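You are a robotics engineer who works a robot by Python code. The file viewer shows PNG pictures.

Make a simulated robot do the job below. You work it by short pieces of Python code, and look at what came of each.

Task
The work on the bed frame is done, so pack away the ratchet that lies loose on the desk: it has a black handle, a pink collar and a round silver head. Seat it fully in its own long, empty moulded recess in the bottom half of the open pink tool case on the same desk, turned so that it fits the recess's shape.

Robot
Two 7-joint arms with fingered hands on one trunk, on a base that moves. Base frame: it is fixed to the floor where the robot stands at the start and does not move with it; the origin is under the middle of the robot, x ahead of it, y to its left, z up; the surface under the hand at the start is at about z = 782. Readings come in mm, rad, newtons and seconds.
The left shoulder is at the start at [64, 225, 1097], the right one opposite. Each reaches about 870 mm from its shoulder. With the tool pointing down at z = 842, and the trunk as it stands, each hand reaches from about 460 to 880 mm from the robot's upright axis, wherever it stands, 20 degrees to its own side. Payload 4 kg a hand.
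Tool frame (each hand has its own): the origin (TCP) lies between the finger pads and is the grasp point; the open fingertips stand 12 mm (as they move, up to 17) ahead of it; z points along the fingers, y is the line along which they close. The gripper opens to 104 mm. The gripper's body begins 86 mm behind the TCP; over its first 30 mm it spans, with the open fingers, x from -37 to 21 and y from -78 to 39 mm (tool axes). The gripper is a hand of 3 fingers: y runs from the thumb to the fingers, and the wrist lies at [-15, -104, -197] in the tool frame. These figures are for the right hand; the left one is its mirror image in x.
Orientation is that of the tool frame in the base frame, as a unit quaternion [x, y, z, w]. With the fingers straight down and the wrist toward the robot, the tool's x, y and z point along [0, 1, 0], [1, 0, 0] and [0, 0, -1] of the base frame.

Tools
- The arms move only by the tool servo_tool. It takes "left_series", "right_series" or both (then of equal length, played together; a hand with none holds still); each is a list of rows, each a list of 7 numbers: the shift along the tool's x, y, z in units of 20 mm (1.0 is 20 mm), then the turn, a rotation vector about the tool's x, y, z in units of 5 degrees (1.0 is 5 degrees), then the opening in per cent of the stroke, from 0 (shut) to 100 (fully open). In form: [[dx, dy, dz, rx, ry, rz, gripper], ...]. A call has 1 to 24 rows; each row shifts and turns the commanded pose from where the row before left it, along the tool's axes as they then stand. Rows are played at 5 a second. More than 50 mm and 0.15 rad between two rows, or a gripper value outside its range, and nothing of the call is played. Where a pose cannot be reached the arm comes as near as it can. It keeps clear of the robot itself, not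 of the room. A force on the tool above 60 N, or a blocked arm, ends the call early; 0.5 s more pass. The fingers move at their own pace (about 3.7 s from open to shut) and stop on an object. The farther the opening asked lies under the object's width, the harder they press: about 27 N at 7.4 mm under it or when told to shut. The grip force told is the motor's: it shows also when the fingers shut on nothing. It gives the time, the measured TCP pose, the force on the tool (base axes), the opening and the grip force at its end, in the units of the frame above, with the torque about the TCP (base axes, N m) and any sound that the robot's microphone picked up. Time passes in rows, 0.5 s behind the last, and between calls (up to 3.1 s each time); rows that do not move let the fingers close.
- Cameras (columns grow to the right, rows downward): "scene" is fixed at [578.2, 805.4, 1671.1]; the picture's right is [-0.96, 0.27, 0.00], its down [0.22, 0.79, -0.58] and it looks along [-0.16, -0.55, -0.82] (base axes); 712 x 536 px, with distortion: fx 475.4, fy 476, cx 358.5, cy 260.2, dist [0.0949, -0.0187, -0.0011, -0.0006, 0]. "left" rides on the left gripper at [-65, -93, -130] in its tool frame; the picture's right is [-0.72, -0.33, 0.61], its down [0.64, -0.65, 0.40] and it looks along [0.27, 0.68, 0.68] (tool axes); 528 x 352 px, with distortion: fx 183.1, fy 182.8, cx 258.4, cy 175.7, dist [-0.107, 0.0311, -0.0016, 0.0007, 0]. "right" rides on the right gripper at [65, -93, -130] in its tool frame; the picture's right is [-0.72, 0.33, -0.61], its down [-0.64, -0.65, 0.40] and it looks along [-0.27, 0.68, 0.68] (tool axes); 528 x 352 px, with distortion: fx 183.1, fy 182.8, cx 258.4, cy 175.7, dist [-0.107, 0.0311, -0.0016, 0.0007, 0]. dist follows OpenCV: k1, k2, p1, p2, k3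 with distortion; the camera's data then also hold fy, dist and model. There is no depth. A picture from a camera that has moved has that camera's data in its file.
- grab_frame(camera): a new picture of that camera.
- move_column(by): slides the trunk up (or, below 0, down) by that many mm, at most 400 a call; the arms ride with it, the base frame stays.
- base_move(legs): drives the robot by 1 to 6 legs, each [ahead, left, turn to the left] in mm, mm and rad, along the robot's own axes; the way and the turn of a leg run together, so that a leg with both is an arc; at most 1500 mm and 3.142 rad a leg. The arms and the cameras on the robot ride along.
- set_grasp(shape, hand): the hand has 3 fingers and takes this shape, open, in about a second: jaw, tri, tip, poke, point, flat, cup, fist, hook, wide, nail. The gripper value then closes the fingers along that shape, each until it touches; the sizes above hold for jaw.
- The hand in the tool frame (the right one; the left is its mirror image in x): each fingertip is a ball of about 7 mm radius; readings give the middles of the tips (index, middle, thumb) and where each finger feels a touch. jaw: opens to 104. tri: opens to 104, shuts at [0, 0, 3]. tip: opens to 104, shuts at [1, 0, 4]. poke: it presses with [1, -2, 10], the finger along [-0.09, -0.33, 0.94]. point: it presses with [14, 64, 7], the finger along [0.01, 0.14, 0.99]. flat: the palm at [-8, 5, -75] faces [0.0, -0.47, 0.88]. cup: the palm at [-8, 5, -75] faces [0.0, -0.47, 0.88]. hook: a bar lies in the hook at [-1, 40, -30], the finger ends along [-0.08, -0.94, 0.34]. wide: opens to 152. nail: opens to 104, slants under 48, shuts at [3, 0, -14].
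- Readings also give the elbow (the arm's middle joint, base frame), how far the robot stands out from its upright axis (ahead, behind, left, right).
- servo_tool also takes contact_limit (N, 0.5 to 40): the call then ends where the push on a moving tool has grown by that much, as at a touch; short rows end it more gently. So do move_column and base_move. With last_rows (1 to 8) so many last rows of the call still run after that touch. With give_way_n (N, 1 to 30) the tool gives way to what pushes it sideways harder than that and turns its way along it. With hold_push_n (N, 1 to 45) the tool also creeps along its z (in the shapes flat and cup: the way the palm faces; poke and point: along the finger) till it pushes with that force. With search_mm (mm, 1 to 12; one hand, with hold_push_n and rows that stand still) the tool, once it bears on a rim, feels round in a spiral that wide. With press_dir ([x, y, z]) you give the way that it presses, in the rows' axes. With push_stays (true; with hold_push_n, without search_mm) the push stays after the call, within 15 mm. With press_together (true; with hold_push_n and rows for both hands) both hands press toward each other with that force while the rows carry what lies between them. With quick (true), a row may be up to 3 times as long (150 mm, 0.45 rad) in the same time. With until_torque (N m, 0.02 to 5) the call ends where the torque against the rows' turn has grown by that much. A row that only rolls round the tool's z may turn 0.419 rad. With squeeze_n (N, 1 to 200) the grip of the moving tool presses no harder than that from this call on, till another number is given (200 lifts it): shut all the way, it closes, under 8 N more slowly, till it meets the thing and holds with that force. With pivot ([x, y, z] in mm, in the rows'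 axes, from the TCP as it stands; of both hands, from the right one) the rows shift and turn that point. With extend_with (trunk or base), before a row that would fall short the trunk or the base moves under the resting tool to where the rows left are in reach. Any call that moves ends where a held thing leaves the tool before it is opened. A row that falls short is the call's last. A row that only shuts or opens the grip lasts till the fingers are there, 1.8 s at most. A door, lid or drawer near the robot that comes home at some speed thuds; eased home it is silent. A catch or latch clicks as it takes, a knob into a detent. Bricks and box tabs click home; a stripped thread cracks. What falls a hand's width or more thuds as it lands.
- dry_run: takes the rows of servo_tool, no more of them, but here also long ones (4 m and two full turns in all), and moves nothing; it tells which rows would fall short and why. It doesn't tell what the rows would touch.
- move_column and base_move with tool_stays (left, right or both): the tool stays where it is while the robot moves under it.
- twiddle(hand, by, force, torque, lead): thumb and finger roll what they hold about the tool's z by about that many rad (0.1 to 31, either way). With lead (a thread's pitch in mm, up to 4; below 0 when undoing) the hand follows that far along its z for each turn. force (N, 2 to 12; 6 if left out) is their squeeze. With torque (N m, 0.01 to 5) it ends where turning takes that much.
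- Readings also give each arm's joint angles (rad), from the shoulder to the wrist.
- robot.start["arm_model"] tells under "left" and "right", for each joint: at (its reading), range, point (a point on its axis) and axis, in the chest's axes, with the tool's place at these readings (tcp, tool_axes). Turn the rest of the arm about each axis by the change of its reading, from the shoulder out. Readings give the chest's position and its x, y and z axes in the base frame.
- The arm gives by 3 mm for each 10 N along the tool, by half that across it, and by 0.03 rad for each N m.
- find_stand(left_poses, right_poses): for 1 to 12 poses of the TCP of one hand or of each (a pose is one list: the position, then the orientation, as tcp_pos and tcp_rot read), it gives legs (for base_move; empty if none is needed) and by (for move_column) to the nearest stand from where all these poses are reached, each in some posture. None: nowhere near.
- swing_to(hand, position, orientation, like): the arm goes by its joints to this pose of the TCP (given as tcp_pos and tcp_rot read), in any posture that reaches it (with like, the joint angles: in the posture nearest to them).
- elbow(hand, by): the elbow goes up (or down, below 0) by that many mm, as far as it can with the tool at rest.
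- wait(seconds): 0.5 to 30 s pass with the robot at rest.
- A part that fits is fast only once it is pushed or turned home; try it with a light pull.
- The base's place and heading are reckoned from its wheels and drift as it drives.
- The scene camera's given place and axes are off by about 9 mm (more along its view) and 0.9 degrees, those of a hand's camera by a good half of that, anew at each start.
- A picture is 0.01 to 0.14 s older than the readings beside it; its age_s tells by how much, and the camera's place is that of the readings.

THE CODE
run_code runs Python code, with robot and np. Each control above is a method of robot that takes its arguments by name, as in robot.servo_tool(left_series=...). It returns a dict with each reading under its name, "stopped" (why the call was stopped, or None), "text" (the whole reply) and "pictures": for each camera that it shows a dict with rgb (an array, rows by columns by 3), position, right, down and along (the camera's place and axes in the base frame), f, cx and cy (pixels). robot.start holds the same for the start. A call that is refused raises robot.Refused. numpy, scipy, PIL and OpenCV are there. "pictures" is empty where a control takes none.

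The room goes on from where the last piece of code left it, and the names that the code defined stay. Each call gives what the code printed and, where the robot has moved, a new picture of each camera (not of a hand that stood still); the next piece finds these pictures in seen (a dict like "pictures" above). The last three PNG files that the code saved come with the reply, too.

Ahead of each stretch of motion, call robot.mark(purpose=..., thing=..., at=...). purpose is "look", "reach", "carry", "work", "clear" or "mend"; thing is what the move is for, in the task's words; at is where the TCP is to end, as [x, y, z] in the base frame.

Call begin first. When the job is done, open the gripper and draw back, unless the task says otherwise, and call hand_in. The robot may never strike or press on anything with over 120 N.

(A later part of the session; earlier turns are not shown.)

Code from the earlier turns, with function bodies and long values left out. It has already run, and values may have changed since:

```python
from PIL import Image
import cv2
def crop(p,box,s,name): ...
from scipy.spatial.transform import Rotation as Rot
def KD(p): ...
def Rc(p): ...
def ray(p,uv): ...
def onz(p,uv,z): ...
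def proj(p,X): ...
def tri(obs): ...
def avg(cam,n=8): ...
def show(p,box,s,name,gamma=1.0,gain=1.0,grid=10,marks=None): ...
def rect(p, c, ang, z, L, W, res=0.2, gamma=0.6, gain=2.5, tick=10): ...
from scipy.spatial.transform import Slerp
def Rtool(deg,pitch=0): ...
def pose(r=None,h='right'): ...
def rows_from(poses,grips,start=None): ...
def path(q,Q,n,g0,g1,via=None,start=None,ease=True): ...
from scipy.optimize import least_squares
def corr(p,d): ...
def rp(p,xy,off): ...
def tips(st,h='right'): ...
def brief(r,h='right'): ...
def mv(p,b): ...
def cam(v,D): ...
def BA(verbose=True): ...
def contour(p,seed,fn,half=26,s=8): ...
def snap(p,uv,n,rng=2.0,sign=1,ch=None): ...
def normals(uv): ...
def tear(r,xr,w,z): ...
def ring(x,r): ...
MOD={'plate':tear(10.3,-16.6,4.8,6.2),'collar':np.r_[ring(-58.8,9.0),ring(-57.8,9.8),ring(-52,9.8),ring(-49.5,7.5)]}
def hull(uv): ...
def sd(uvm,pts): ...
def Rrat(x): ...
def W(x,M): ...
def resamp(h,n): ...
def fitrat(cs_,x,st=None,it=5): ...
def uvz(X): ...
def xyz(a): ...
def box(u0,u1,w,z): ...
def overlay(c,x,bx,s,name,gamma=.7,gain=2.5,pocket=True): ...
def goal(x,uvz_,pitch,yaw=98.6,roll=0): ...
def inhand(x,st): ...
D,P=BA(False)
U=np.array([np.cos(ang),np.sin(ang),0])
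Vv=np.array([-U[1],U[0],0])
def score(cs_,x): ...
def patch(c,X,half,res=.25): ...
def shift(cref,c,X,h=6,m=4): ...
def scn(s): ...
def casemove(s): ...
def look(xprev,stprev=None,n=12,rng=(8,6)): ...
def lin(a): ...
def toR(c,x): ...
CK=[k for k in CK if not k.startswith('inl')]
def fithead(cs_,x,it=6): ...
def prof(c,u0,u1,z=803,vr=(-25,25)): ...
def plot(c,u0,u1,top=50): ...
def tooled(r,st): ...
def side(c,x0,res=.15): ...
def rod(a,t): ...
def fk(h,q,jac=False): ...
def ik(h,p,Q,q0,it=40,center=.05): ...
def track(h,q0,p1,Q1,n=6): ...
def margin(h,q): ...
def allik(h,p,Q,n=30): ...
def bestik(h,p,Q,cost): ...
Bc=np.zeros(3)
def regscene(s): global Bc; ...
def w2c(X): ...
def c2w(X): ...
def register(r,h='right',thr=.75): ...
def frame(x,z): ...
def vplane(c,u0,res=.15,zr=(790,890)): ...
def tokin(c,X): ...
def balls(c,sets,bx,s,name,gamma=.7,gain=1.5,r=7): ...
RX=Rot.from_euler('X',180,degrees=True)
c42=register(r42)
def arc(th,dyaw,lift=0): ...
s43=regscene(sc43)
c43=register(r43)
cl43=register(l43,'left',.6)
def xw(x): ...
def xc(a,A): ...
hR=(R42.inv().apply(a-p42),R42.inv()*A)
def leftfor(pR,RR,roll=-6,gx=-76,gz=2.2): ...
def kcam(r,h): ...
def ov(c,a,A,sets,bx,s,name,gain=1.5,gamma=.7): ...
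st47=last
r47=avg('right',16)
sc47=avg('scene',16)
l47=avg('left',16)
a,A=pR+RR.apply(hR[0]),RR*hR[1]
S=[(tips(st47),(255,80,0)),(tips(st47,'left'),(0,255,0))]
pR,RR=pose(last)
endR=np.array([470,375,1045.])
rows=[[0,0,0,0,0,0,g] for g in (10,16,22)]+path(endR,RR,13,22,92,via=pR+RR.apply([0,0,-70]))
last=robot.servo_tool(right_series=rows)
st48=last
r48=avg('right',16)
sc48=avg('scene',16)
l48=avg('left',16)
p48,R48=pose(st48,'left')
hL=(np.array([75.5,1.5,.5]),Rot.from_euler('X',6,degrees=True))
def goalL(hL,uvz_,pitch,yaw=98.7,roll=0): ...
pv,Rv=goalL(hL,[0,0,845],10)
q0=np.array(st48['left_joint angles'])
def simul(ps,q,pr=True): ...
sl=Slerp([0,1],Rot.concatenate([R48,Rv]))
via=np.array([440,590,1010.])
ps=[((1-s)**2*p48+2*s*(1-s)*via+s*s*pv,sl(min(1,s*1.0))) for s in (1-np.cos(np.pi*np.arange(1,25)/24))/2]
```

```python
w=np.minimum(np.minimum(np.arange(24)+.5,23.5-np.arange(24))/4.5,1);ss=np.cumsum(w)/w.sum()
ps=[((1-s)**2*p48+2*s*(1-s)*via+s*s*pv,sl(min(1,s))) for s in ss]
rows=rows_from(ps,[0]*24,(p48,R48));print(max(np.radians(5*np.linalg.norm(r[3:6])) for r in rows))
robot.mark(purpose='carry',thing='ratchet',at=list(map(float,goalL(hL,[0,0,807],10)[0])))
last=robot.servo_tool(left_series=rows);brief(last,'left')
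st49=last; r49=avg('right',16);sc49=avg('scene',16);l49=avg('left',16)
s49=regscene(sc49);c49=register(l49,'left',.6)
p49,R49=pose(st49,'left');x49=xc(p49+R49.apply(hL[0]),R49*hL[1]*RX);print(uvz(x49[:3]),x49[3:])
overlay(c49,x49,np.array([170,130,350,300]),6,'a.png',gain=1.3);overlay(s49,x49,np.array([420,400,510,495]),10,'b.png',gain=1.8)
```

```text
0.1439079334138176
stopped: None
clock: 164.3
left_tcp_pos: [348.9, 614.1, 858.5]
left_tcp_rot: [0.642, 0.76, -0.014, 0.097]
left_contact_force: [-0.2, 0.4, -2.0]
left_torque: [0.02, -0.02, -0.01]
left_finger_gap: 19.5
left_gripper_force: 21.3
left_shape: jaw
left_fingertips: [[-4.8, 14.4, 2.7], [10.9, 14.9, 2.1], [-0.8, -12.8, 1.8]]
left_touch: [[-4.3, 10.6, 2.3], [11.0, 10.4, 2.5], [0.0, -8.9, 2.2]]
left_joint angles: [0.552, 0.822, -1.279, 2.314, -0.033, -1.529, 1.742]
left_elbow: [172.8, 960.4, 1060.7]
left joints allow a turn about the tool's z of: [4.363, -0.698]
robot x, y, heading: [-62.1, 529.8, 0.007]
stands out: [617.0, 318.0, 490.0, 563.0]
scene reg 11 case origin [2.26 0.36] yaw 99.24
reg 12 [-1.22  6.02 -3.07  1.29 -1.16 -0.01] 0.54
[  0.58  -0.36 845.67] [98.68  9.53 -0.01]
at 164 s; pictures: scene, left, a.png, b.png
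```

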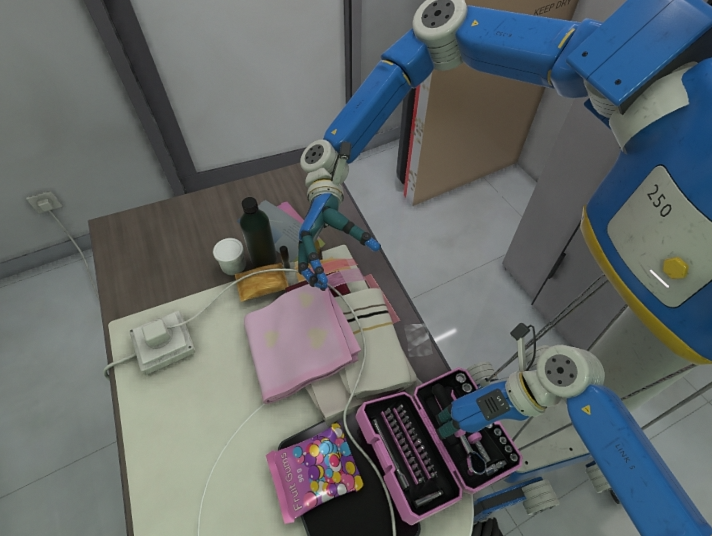

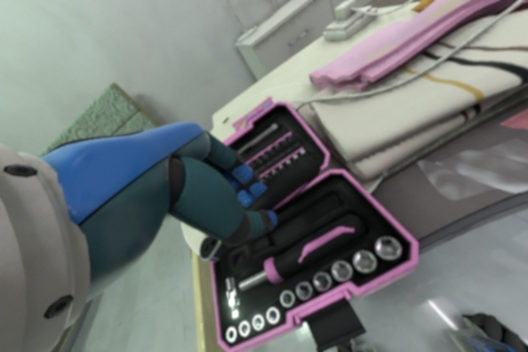

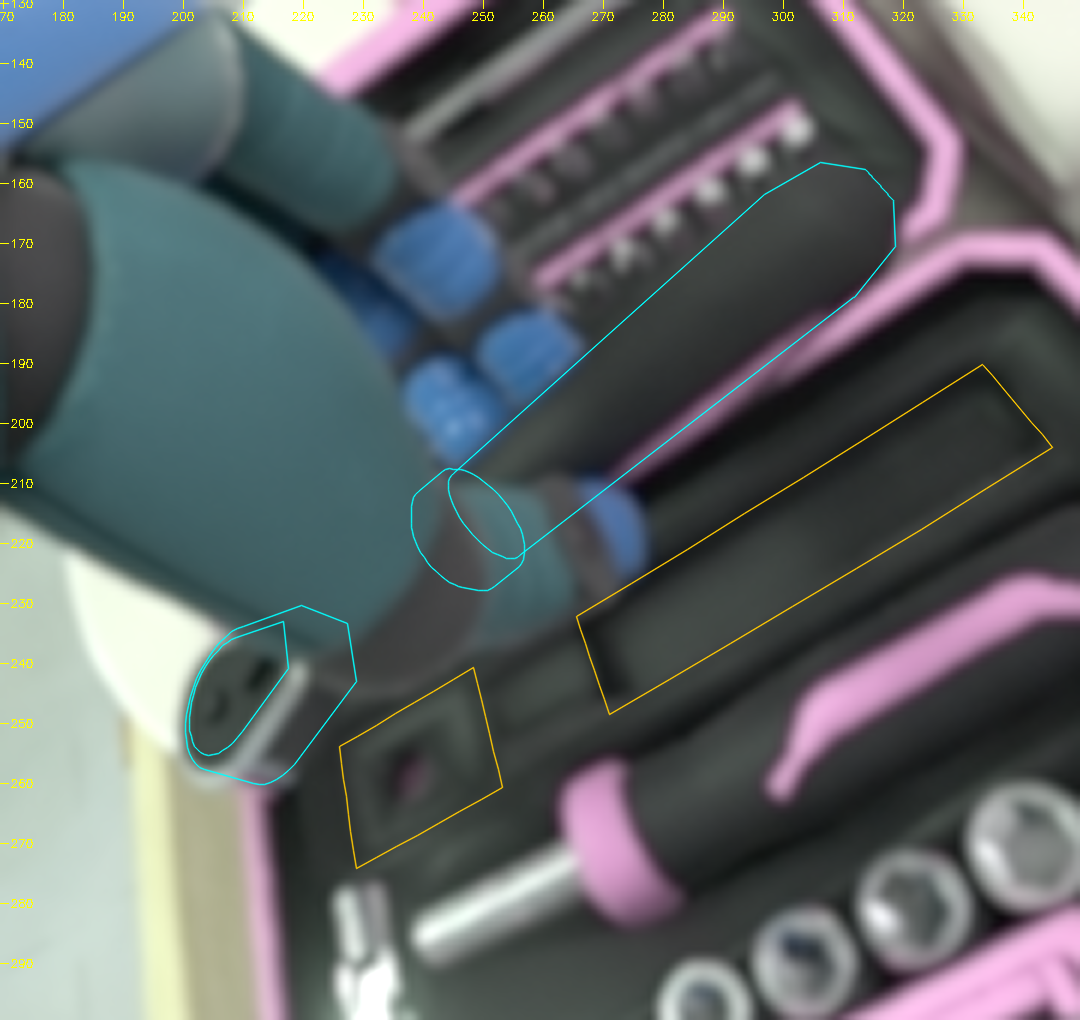

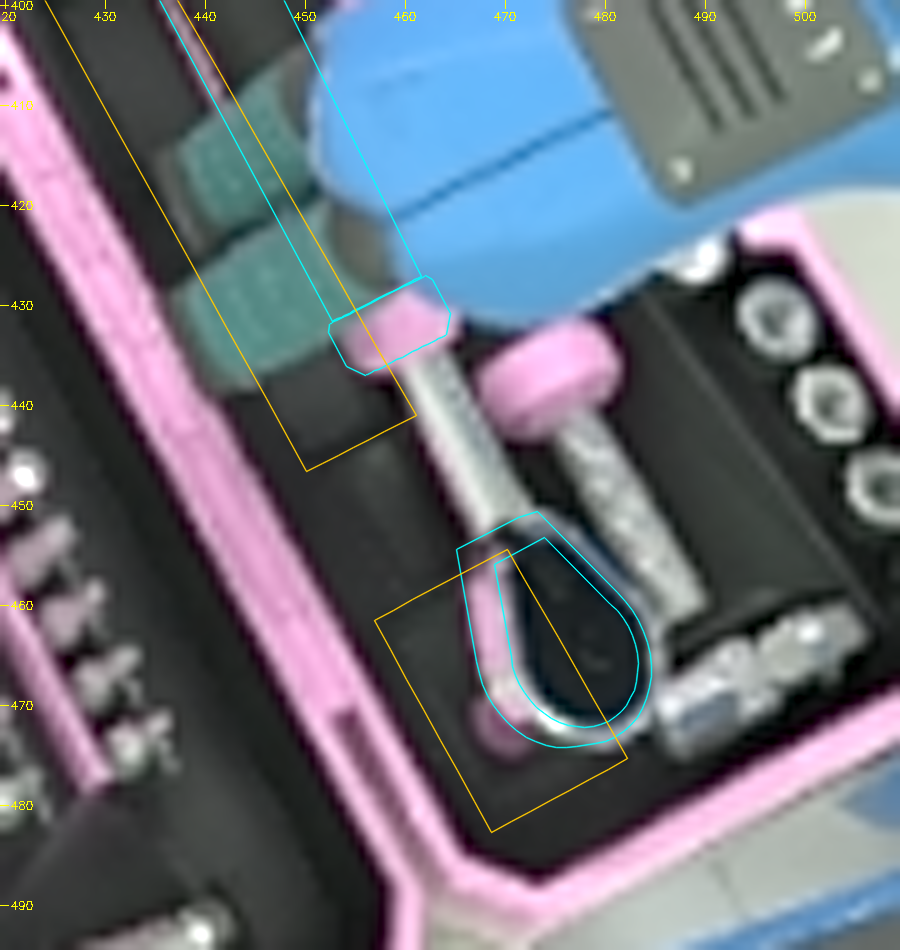

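```python
D['left']=D['left']+np.array([-1.22,6.02,-3.07,1.29,-1.16,-0.01])
c49=register(l49,'left',.7)
def fitflip(cl,cs,x,it=6,pz=6.0):
    x=np.array(x,float);PL=MOD['plate'].copy();PL[:,2]=pz;g0=W(x,[-75.5,0,0])
    for k in range(it):
        obs=[];rng=2.5 if k<2 else 1.4
        uv=resamp(hull(proj(cs,W(x,PL))),60);n=normals(uv);q,w=snap(cs,uv,n,rng);obs.append((cs,PL,q[w>.12]))
        uv=resamp(hull(proj(cl,W(x,PL))),60);n=normals(uv);q,w=snap(cl,uv,n,rng);ok=(w>.1)&(q[:,1]>236.5+.42*(q[:,0]-208));obs.append((cl,PL,q[ok]))
        uv=resamp(hull(proj(cs,W(x,MOD['collar']))),50);n=normals(uv);q,w=snap(cs,uv,n,rng,-1,lambda g:np.log(g[...,0]+60))
        d=np.diff(proj(cs,W(x,[[-55,0,0],[0,0,0]])),axis=0)[0];d/=np.linalg.norm(d);ok=(w>.25)&(n@d>.1);obs.append((cs,MOD['collar'],q[ok]))
        def res(y): return np.concatenate([(sd(proj(c,W(y,M)),q)-y[6+i])/.3 for i,(c,M,q) in enumerate(obs) if len(q)]+[y[6:]/.2,(W(y,[-75.5,0,0])-g0)/1.0])
        o=least_squares(res,np.r_[x,0,0,0],loss='soft_l1');x=o.x[:6]
    print('fit',uvz(x[:3]),x[3:],'grip',uvz(W(x,[-75.5,0,0])),'kin',uvz(g0),[len(q) for _,_,q in obs],o.x[6:],round(np.sqrt(np.mean(o.fun**2))*.3,2));return x
y49=fitflip(c49,s49,x49)
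T=np.array([w2c(t) for t in tips(st49,'left')]);print(uvz(T))
overlay(c49,y49,np.array([185,215,275,295]),12,'a.png',gain=1.3);overlay(s49,y49,np.array([445,420,500,485]),15,'b.png',gain=1.8)
balls(c49,[(T,(0,255,0))],(170,130,420,352),4,'c.png',gain=1.2)
im=np.array(Image.open('c.png'))
for k in CK:
    u=proj(c49,P[k])[0];cv2.circle(im,(int((u[0]-170+.5)*4),int((u[1]-130+.5)*4)),3,(255,0,0),-1)
Image.fromarray(im).save('c.png')
```

```text
reg 13 [-0.44  0.96 -0.43  0.3   0.07 -0.18] 1.24
fit [  1.28   1.25 846.21] [99.4  10.93 -3.42] grip [-72.85   0.48 860.52] kin [-73.88  -0.2  858.16] [58, 48, 15] [0.18 0.09 0.09] 0.18
[[-78.78 -13.25 858.13]
 [-63.19 -13.72 856.18]
 [-75.1   13.89 855.54]]
at 164 s; pictures: a.png, b.png, c.png
```

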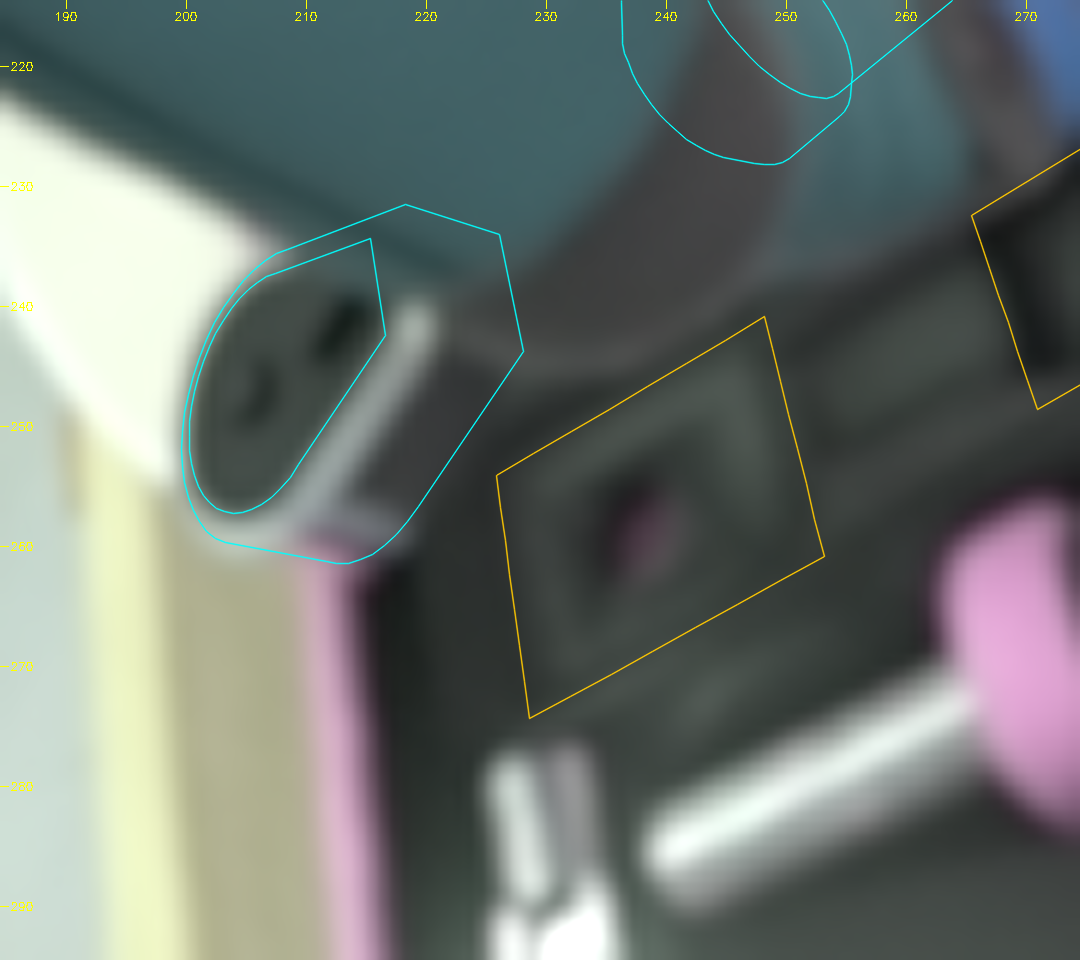

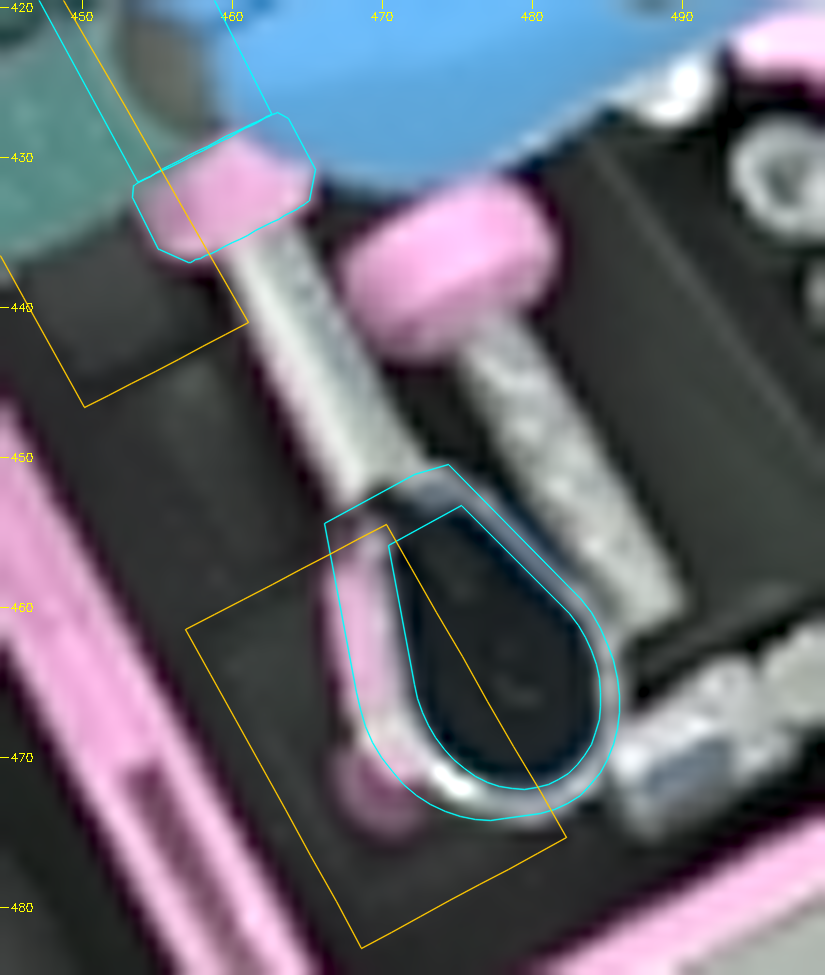

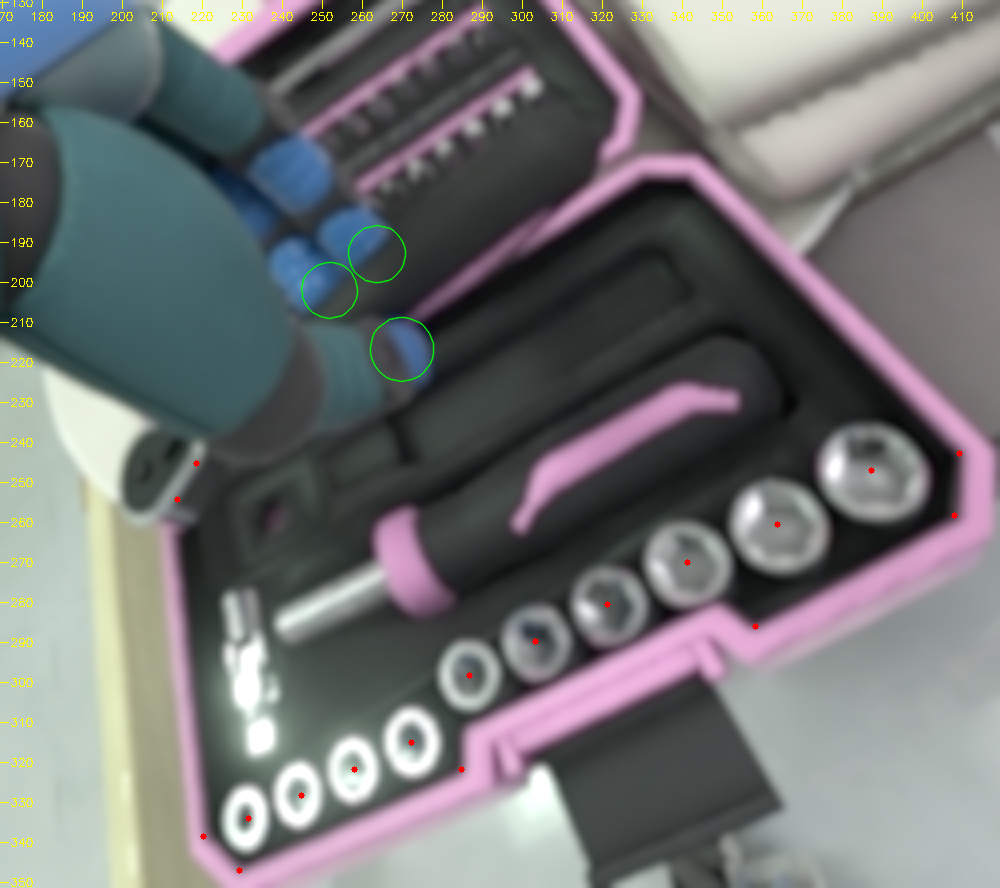

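```python
# extra far-side rim points at the tail end
PX={}
for k,uv in (('t0',(331,175.5)),('t1',(342,175.7))):
    PX[k]=onz(c49,uv,815); print(k,uvz(PX[k]), shift(s43,c49,PX[k],6,5), shift(c43,c49,PX[k],6,5), shift(c38,c49,PX[k],6,5))
for z in (799,797,795,793): print(z,uvz(onz(c49,(238.3,259.3),z)),uvz(onz(s43,(470,471.7),z)),uvz(onz(c43,(253.3,270.8),z)),uvz(onz(cl43,(467.5,120.5),z)),uvz(onz(c42,(229.6,217.7),z)))
for k in CK: print(k,uvz(P[k]),shift(cam('r6',D),c49,P[k],8 if k[0]=='s' else 4.5,5), shift(s43,c49,P[k],8 if k[0]=='s' else 4.5,5))
```

```text
t0 [-146.97  -21.39  815.  ] (array([ 0.75, -1.75]), np.float32(0.9589491)) (array([ 0. , -1.5]), np.float32(0.9607017)) (array([-1.75, -2.75]), np.float32(0.9427483))
t1 [-155.54  -12.84  815.  ] (array([-1. ,  0.5]), np.float32(0.7172594)) (array([-0.25, -1.  ]), np.float32(0.9413163)) (array([-1.75, -1.75]), np.float32(0.9894467))
799 [ -0.43  -0.5  799.  ] [  0.39  -0.77 799.  ] [ -1.3  -0.7 799. ] [  2.83   1.19 799.  ] [  0.59   2.43 799.  ]
797 [  0.8   -1.77 797.  ] [  0.2  -0.2 797. ] [  1.05  -1.67 797.  ] [  1.43   0.66 797.  ] [  0.42   1.23 797.  ]
795 [  2.04  -3.03 795.  ] [  0.01   0.37 795.  ] [  3.39  -2.64 795.  ] [  0.03   0.12 795.  ] [  0.25   0.03 795.  ]
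793 [  3.27  -4.3  793.  ] [ -0.18   0.95 793.  ] [  5.73  -3.62 793.  ] [ -1.37  -0.42 793.  ] [  0.08  -1.17 793.  ]
sock1 [-142.39   68.89  814.04] (array([0. , 0.5]), np.float32(0.36378062)) (array([ 1.  , -0.25]), np.float32(0.39618927))
sock2 [-121.55   68.86  813.74] (array([0.  , 0.75]), np.float32(0.49053878)) (array([-0.25,  0.  ]), np.float32(0.7047233))
sock3 [-102.42   66.9   813.89] (array([ 5., -2.]), np.float32(0.40691757)) (array([-0.25, -0.25]), np.float32(0.76157063))
sock4 [-83.95  66.85 814.1 ] (array([-1.  ,  0.25]), np.float32(0.5336806)) (array([-0.5 , -0.25]), np.float32(0.77952635))
sock5 [-66.63  66.96 814.15] (array([-0.25,  0.25]), np.float32(0.7326346)) (array([-0.25, -0.25]), np.float32(0.8445996))
sock6 [-50.09  67.11 814.24] (array([ 0.  , -0.25]), np.float32(0.80751276)) (array([ 0.  , -0.25]), np.float32(0.91292673))
sock7 [-32.75  74.04 814.59] (array([-0.25, -0.25]), np.float32(0.88804555)) (array([-0.25,  0.25]), np.float32(0.91909707))
sock8 [-17.59  74.1  814.17] (array([ 0.25, -0.25]), np.float32(0.90870625)) (array([ 0.  , -0.25]), np.float32(0.9458896))
sock9 [ -2.64  74.15 813.66] (array([ 1. , -0.5]), np.float32(0.9273397)) (array([ 0.5 , -0.75]), np.float32(0.9382485))
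sock10 [ 12.16  74.15 813.96] (array([ 1.  , -0.25]), np.float32(0.89245653)) (array([ 0.25, -0.5 ]), np.float32(0.89953667))
rim0 [ 15.   -22.36 814.8 ] (array([2.5 , 3.25]), np.float32(0.9137124)) (array([2.5 , 3.25]), np.float32(0.8754307))
rim1 [ 23.44 -13.74 815.26] (array([-0.5 ,  0.25]), np.float32(0.8908013)) (array([-1.25,  0.5 ]), np.float32(0.8554562))
rim2 [ 24.35  74.19 815.27] (array([-0.25, -0.25]), np.float32(0.9538198)) (array([-0.5, -1. ]), np.float32(0.9840203))
rim3 [ 15.48  82.91 815.16] (array([ 5.  , -3.75]), np.float32(0.5459902)) (array([ 5., -4.]), np.float32(0.4652011))
rim4 [-42.1   82.5  815.08] (array([-0.25,  0.25]), np.float32(0.9756961)) (array([-0.75, -0.25]), np.float32(0.98076177))
rim5 [-107.33   82.62  814.77] (array([-0.25,  0.  ]), np.float32(0.98760533)) (array([-0.25,  0.  ]), np.float32(0.99335253))
rim6 [-147.98   82.35  815.17] (array([0.  , 0.25]), np.float32(0.9809731)) (array([0.25, 0.25]), np.float32(0.98417485))
rim7 [-156.41   74.12  815.1 ] (array([ 0.  , -0.25]), np.float32(0.9617316)) (array([1.  , 1.25]), np.float32(0.92130846))
at 164 s; pictures: none, as the robot has not moved
```

```python
c6=cam('r6',D)
REF=[(P[k],c6,8) for k in('sock6','sock7','sock8','sock9','sock10')]+[(P[k],s43,8) for k in('sock3','sock4','sock5','sock7','sock9')]+[(P[k],c6,4.5) for k in('rim1','rim2','rim4','rim5','rim6','rim7')]+[(PX['t0'],s43,6),(PX['t0'],c43,6),(PX['t1'],c43,6),(PX['t1'],c38,6),(PX['t1'],c42,6)]
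def regL(r,skip1=False):
    c0=mv(corr(r,D['left']),Bc);c=c0
    for it in range(3):
        Xs=[];uv=[]
        for X,cr,h in REF:
            if skip1 and X is P['rim1']: continue
            u=proj(c,X)[0]
            if not(10<u[0]<518 and u[1]<342): continue
            d,q=shift(cr,c,X,h,5)
            if q>.72 and np.abs(d).max()<(4.9 if it==0 else 2.5): Xs.append(X);uv.append(proj(c,X+d[0]*U+d[1]*Vv)[0])
        o=least_squares(lambda d:np.r_[(proj(corr(c0,d),Xs)-uv).ravel()/.4,d/[3,3,3,.8,.8,.8]],np.zeros(6),loss='soft_l1');c=corr(c0,o.x)
    print('regL',len(Xs),o.x,round(np.sqrt(np.mean(o.fun**2))*.4,2));return c
c49=regL(l49,True)
y49=fitflip(c49,s49,x49)
overlay(c49,y49,np.array([185,145,355,295]),7,'a.png',gain=1.6)
```

```text
regL 20 [-2.09 -0.2   1.4  -0.35  0.7  -0.26] 0.51
fit [  1.13   1.53 845.19] [99.35 11.09 -3.22] grip [-72.96   0.82 859.71] kin [-73.88  -0.2  858.16] [58, 48, 15] [ 0.18 -0.03  0.09] 0.16
at 164 s; pictures: a.png
```

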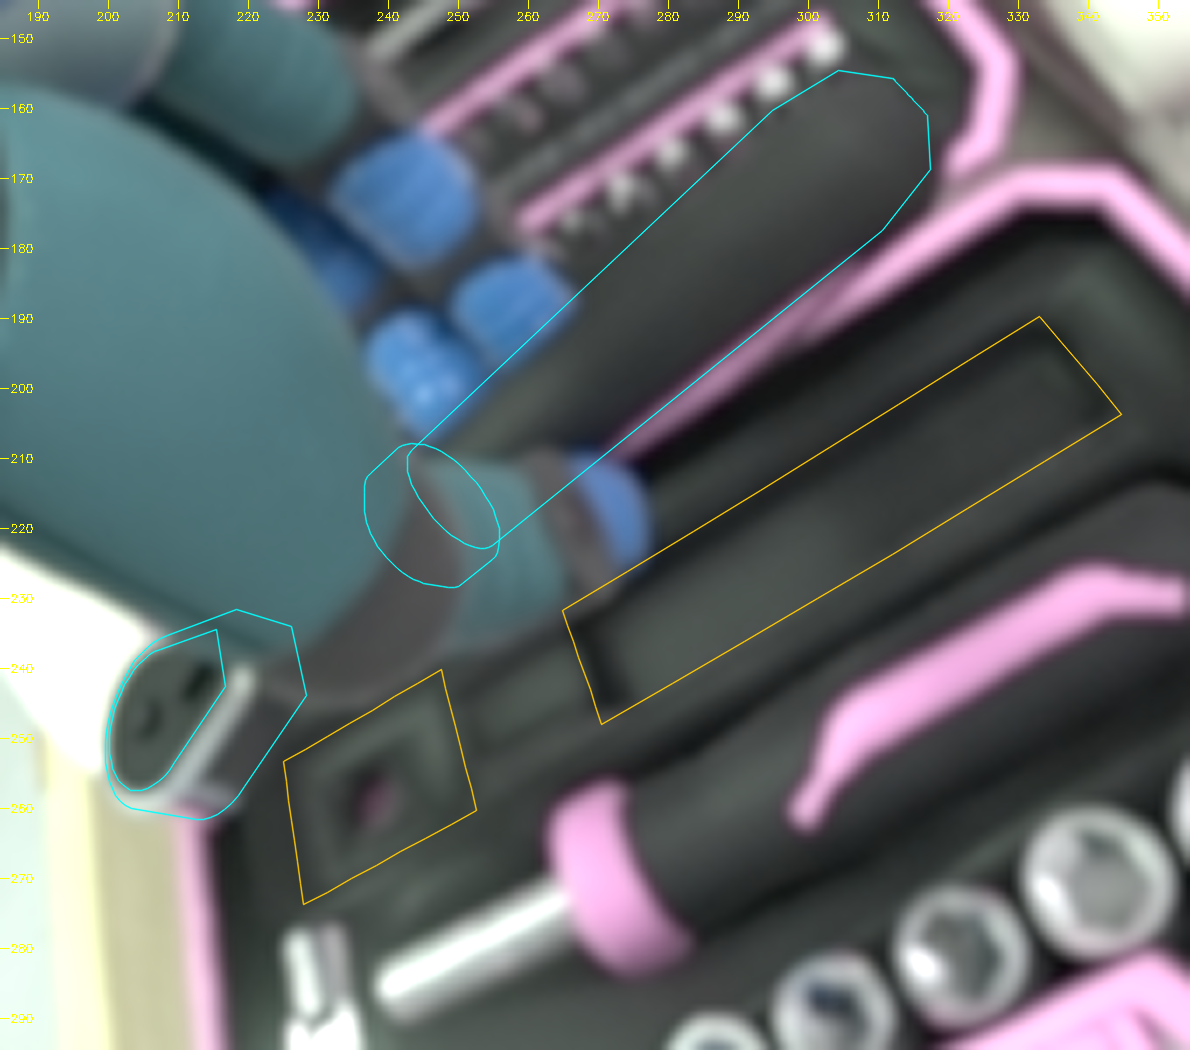

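```python
def goalF(x,uvz_,pitch,yaw=98.7,roll=0):
    p,R=pose(last,'left');a,A=xw(x);b,B=xw(np.r_[xyz(uvz_),yaw,pitch,roll]);dR=B*A.inv()
    return b+dR.apply(p-a),dR*R
def lookL(n=16,skip1=False,x0=None):
    sc=avg('scene',n);l=avg('left',n);s=regscene(sc);c=regL(l,skip1)
    p,R=pose(last,'left');x=xc(p+R.apply(hL2[0]),R*hL2[1]) if x0 is None else x0
    y=fitflip(c,s,x);T=np.array([w2c(t) for t in tips(last,'left')]);print(uvz(T))
    overlay(c,y,np.array([180,140,350,290]),7,'a.png',gain=1.6);overlay(s,y,np.array([435,425,495,492]),14,'b.png',gain=1.8)
    return sc,l,s,c,y
a,A=xw(y49);hL2=(R49.inv().apply(a-p49),R49.inv()*A)
q,Q=goalF(y49,[.8,0,816],10.5,98.8,-.5);print(q)
last=robot.servo_tool(left_series=path(q,Q,8,0,0,start=pose(last,'left')));brief(last,'left')
st50=last;sc50,l50,s50,c50,y50=lookL(skip1=True)
```

```text
[349.71 613.77 828.56]
stopped: None
clock: 166.2
left_tcp_pos: [350.6, 613.1, 829.8]
left_tcp_rot: [0.648, 0.756, -0.029, 0.081]
left_contact_force: [-0.6, -0.4, -1.7]
left_torque: [0.02, 0.0, 0.01]
left_finger_gap: 19.5
left_gripper_force: 21.5
left_shape: jaw
left_fingertips: [[-4.8, 14.4, 2.7], [10.9, 14.9, 2.1], [-0.8, -12.8, 1.8]]
left_touch: [[-5.9, 10.1, 2.4], [11.3, 9.7, 1.8], [0.2, -9.7, 1.6]]
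left_joint angles: [0.531, 0.813, -1.286, 2.234, -0.016, -1.438, 1.731]
left_elbow: [171.7, 956.7, 1052.8]
left joints allow a turn about the tool's z of: [4.538, -1.222]
robot x, y, heading: [-62.1, 529.8, 0.007]
stands out: [617.0, 318.0, 488.0, 563.0]
scene reg 11 case origin [2.25 0.33] yaw 99.22
regL 19 [-3.26 -2.48  0.78 -0.77  1.16 -0.21] 0.49
fit [  0.39  -0.62 815.57] [98.48 11.81 -4.07] grip [-73.51  -0.2  831.02] kin [-74.22  -0.77 830.99] [59, 50, 7] [ 0.27 -0.53  0.27] 0.24
[[-80.27 -14.65 828.79]
 [-64.68 -15.3  826.9 ]
 [-76.11  12.5  827.37]]
at 166 s; pictures: scene, left, a.png, b.png
```

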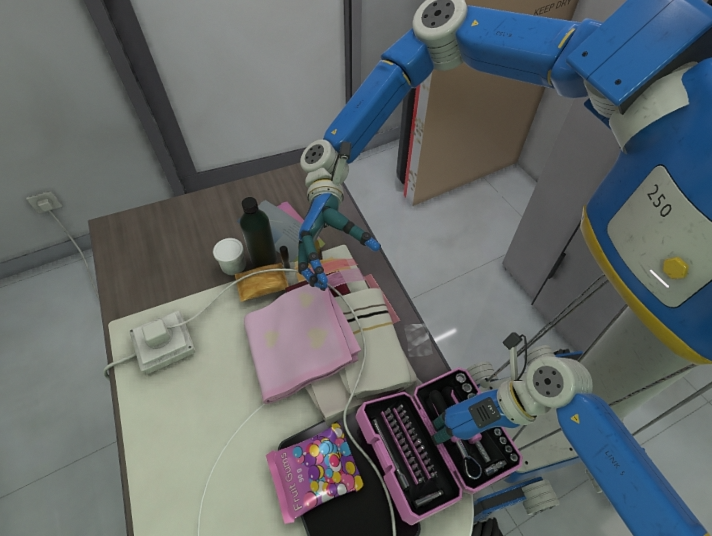

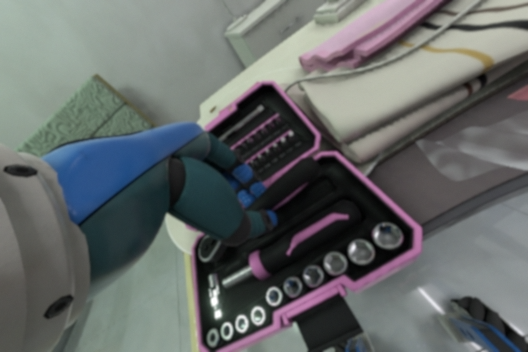

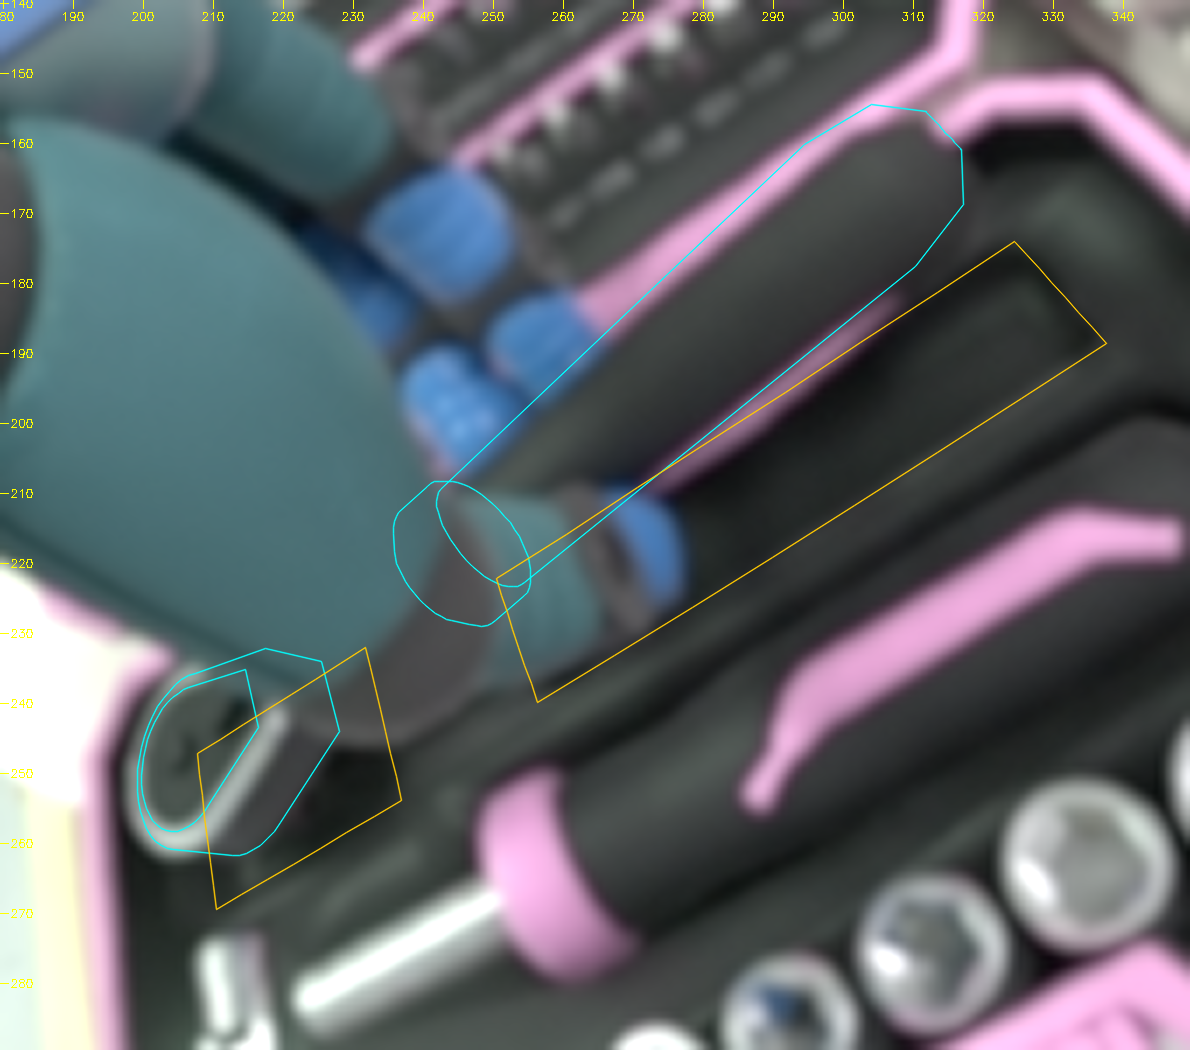

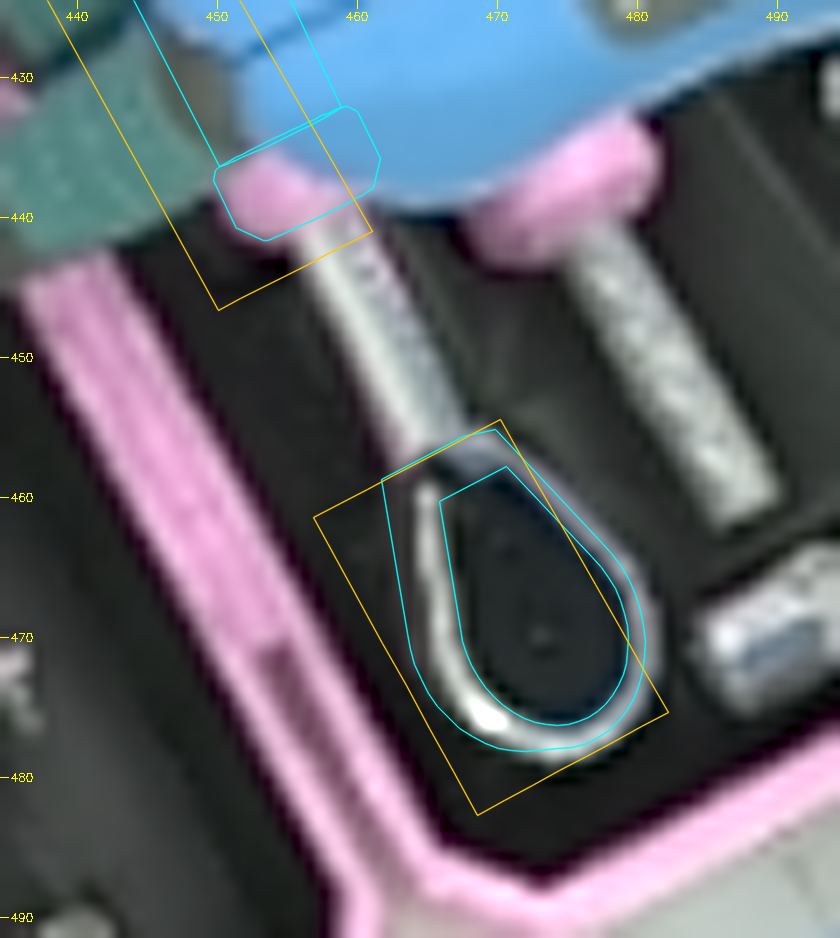

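```python
p,R=pose(last,'left')
q,Q=goalF(y50,[1.3,0.1,805],11.5,98.7,-2.5);print(q-p)
v_=q.copy();v_[2]=p[2]-2
last=robot.servo_tool(left_series=path(q,Q,8,0,0,via=v_,start=(p,R),ease=False),contact_limit=2);brief(last,'left')
st51=last;sc51,l51,s51,c51,y51=lookL()
```

```text
[ -0.6    0.75 -10.98]
stopped: stopped in row 8 (left hand): the force on the tool changed by as much as was asked; the commanded pose now lies on the row's line, as far along as the tool got
clock: 168.7
left_tcp_pos: [347.9, 615.9, 818.8]
left_tcp_rot: [0.648, 0.758, -0.035, 0.069]
left_contact_force: [0.0, 0.1, -1.2]
left_torque: [0.0, 0.01, 0.01]
left_finger_gap: 18.9
left_gripper_force: 22.1
left_shape: jaw
left_fingertips: [[-8.2, 14.0, 2.4], [10.9, 14.9, 2.1], [-0.3, -13.7, 2.3]]
left_touch: [[-7.6, 10.6, 2.0], [11.9, 10.7, 1.9], [-0.5, -9.1, 2.5]]
left_joint angles: [0.539, 0.81, -1.299, 2.208, 0.01, -1.426, 1.733]
left_elbow: [170.2, 952.7, 1050.4]
left joints allow a turn about the tool's z of: [4.712, -0.873]
robot x, y, heading: [-62.1, 529.8, 0.007]
stands out: [617.0, 318.0, 486.0, 563.0]
stopped in row 8 (left hand): the force on the tool changed by as much as was asked; the commanded pose now lies on the row's line, as far along as the tool got
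scene reg 11 case origin [2.36 0.2 ] yaw 99.25
regL 20 [-2.28 -2.3   1.41 -0.76  1.01 -0.28] 0.54
fit [  1.23  -2.02 807.44] [95.82 10.02 -3.53] grip [-73.02   1.85 820.58] kin [-71.15   1.59 819.99] [58, 44, 7] [ 0.23 -0.68  0.41] 0.18
[[-80.48 -11.8  818.17]
 [-61.56 -12.84 815.63]
 [-72.59  15.82 816.07]]
at 169 s; pictures: scene, left, a.png, b.png
```

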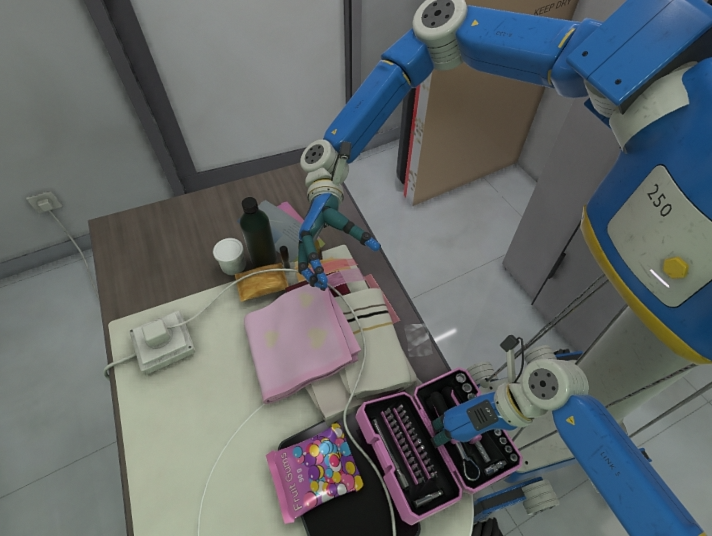

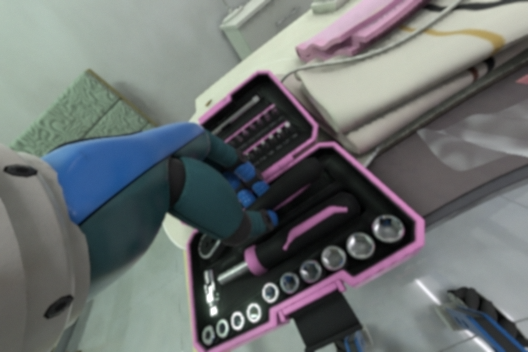

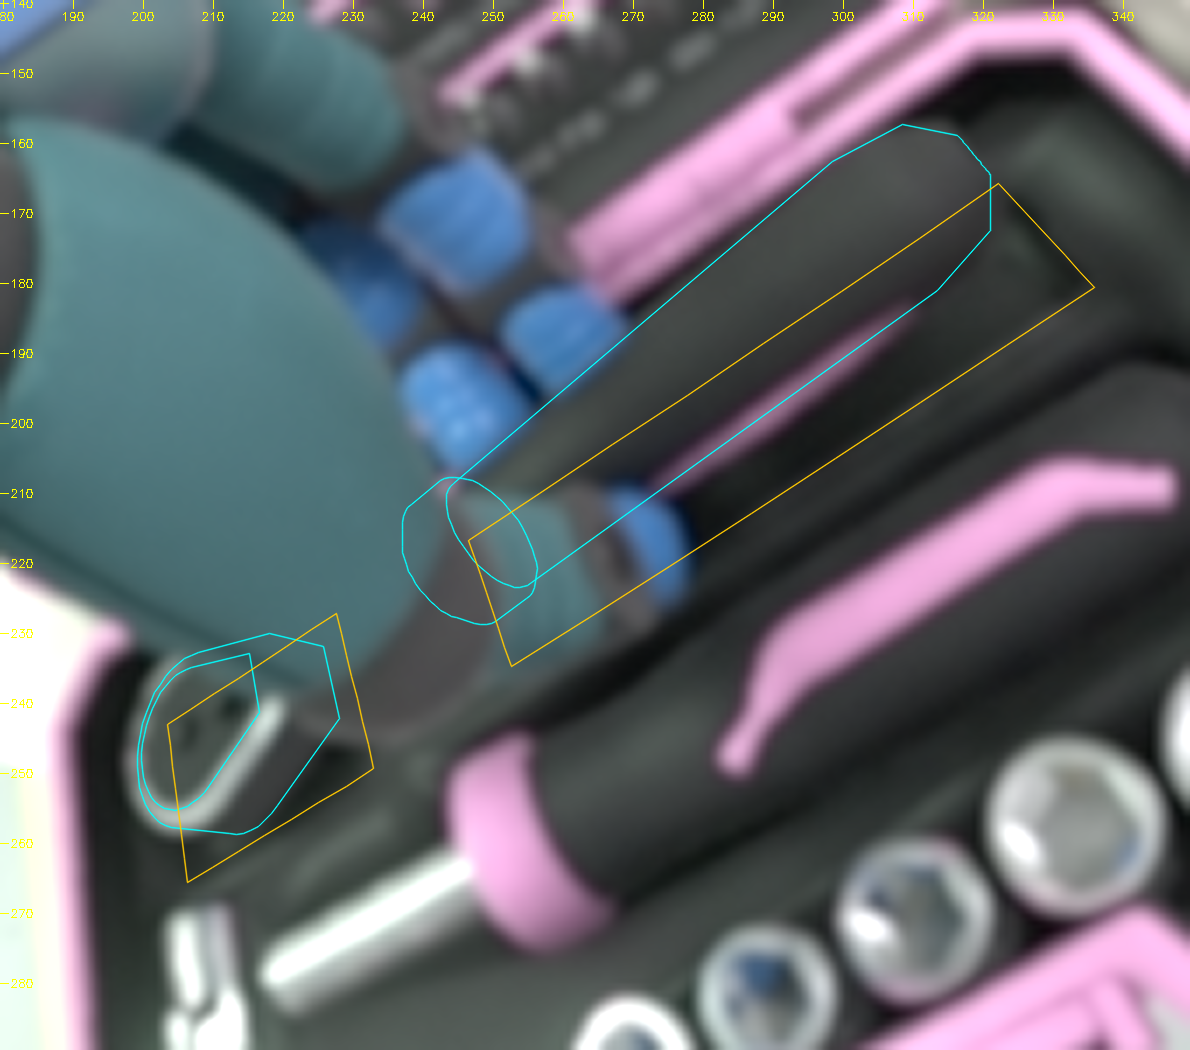

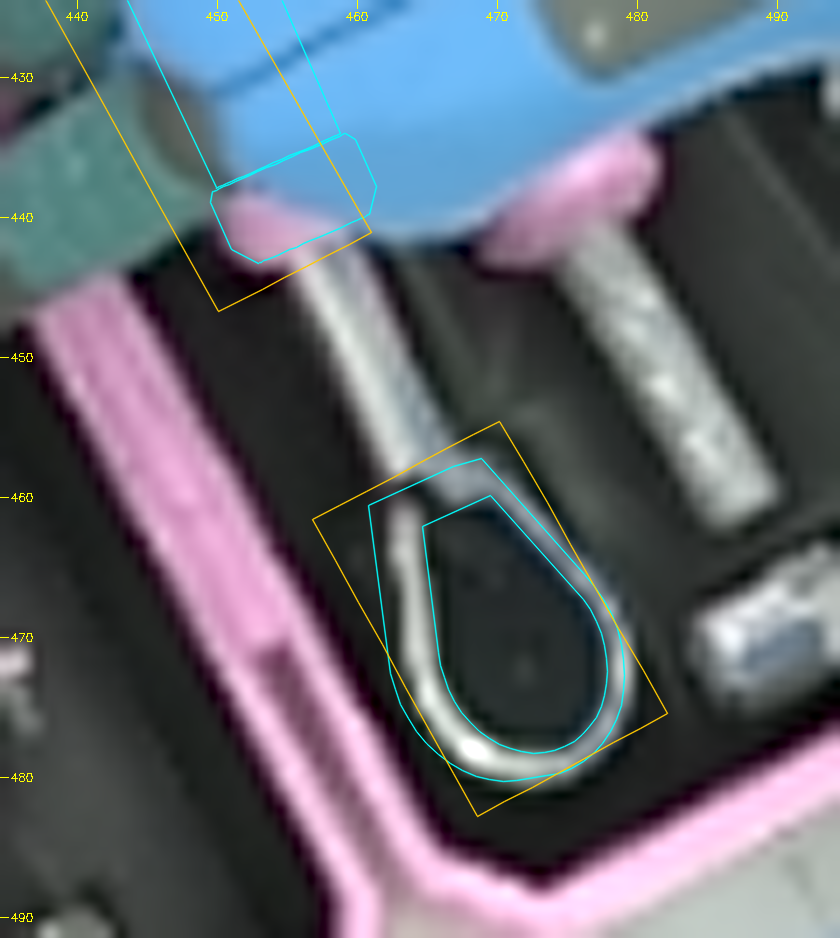

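```python
p,R=pose(last,'left');a,A=xw(y51);hL2=(R.inv().apply(a-p),R.inv()*A)
q,Q=goalF(y51,[.8,0.1,806.6],11.8,98.7,-2.5);print(q-p)
last=robot.servo_tool(left_series=path(q,Q,4,0,0,start=(p,R)));brief(last,'left')
st52=last;sc52,l52,s52,c52,y52=lookL()
```

```text
[1.54 0.09 1.44]
stopped: None
clock: 169.8
left_tcp_pos: [349.9, 614.8, 821.2]
left_tcp_rot: [0.631, 0.771, -0.05, 0.074]
left_contact_force: [0.2, 1.5, -1.6]
left_torque: [-0.02, -0.03, -0.03]
left_finger_gap: 18.8
left_gripper_force: 21.5
left_shape: jaw
left_fingertips: [[-8.2, 14.0, 2.4], [10.9, 14.9, 2.1], [-0.3, -13.7, 2.1]]
left_touch: [[-8.1, 10.2, 2.4], [10.8, 11.2, 1.5], [-1.3, -8.7, 1.4]]
left_joint angles: [0.525, 0.808, -1.272, 2.21, 0.03, -1.428, 1.763]
left_elbow: [171.0, 953.7, 1049.1]
left joints allow a turn about the tool's z of: [4.887, -1.396]
robot x, y, heading: [-62.1, 529.8, 0.007]
stands out: [617.0, 318.0, 488.0, 563.0]
scene reg 10 case origin [2.22 0.26] yaw 99.23
regL 21 [-2.15 -1.82  1.74 -0.59  1.06 -0.17] 0.55
fit [  0.16   0.03 807.67] [99.14 11.52 -3.26] grip [-73.82  -0.4  822.75] kin [-74.22  -0.11 823.  ] [59, 44, 7] [ 0.24 -0.74  0.29] 0.2
[[-81.18 -14.   820.52]
 [-62.31 -14.21 817.45]
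 [-74.45  13.97 818.96]]
at 170 s; pictures: scene, a.png, b.png
```

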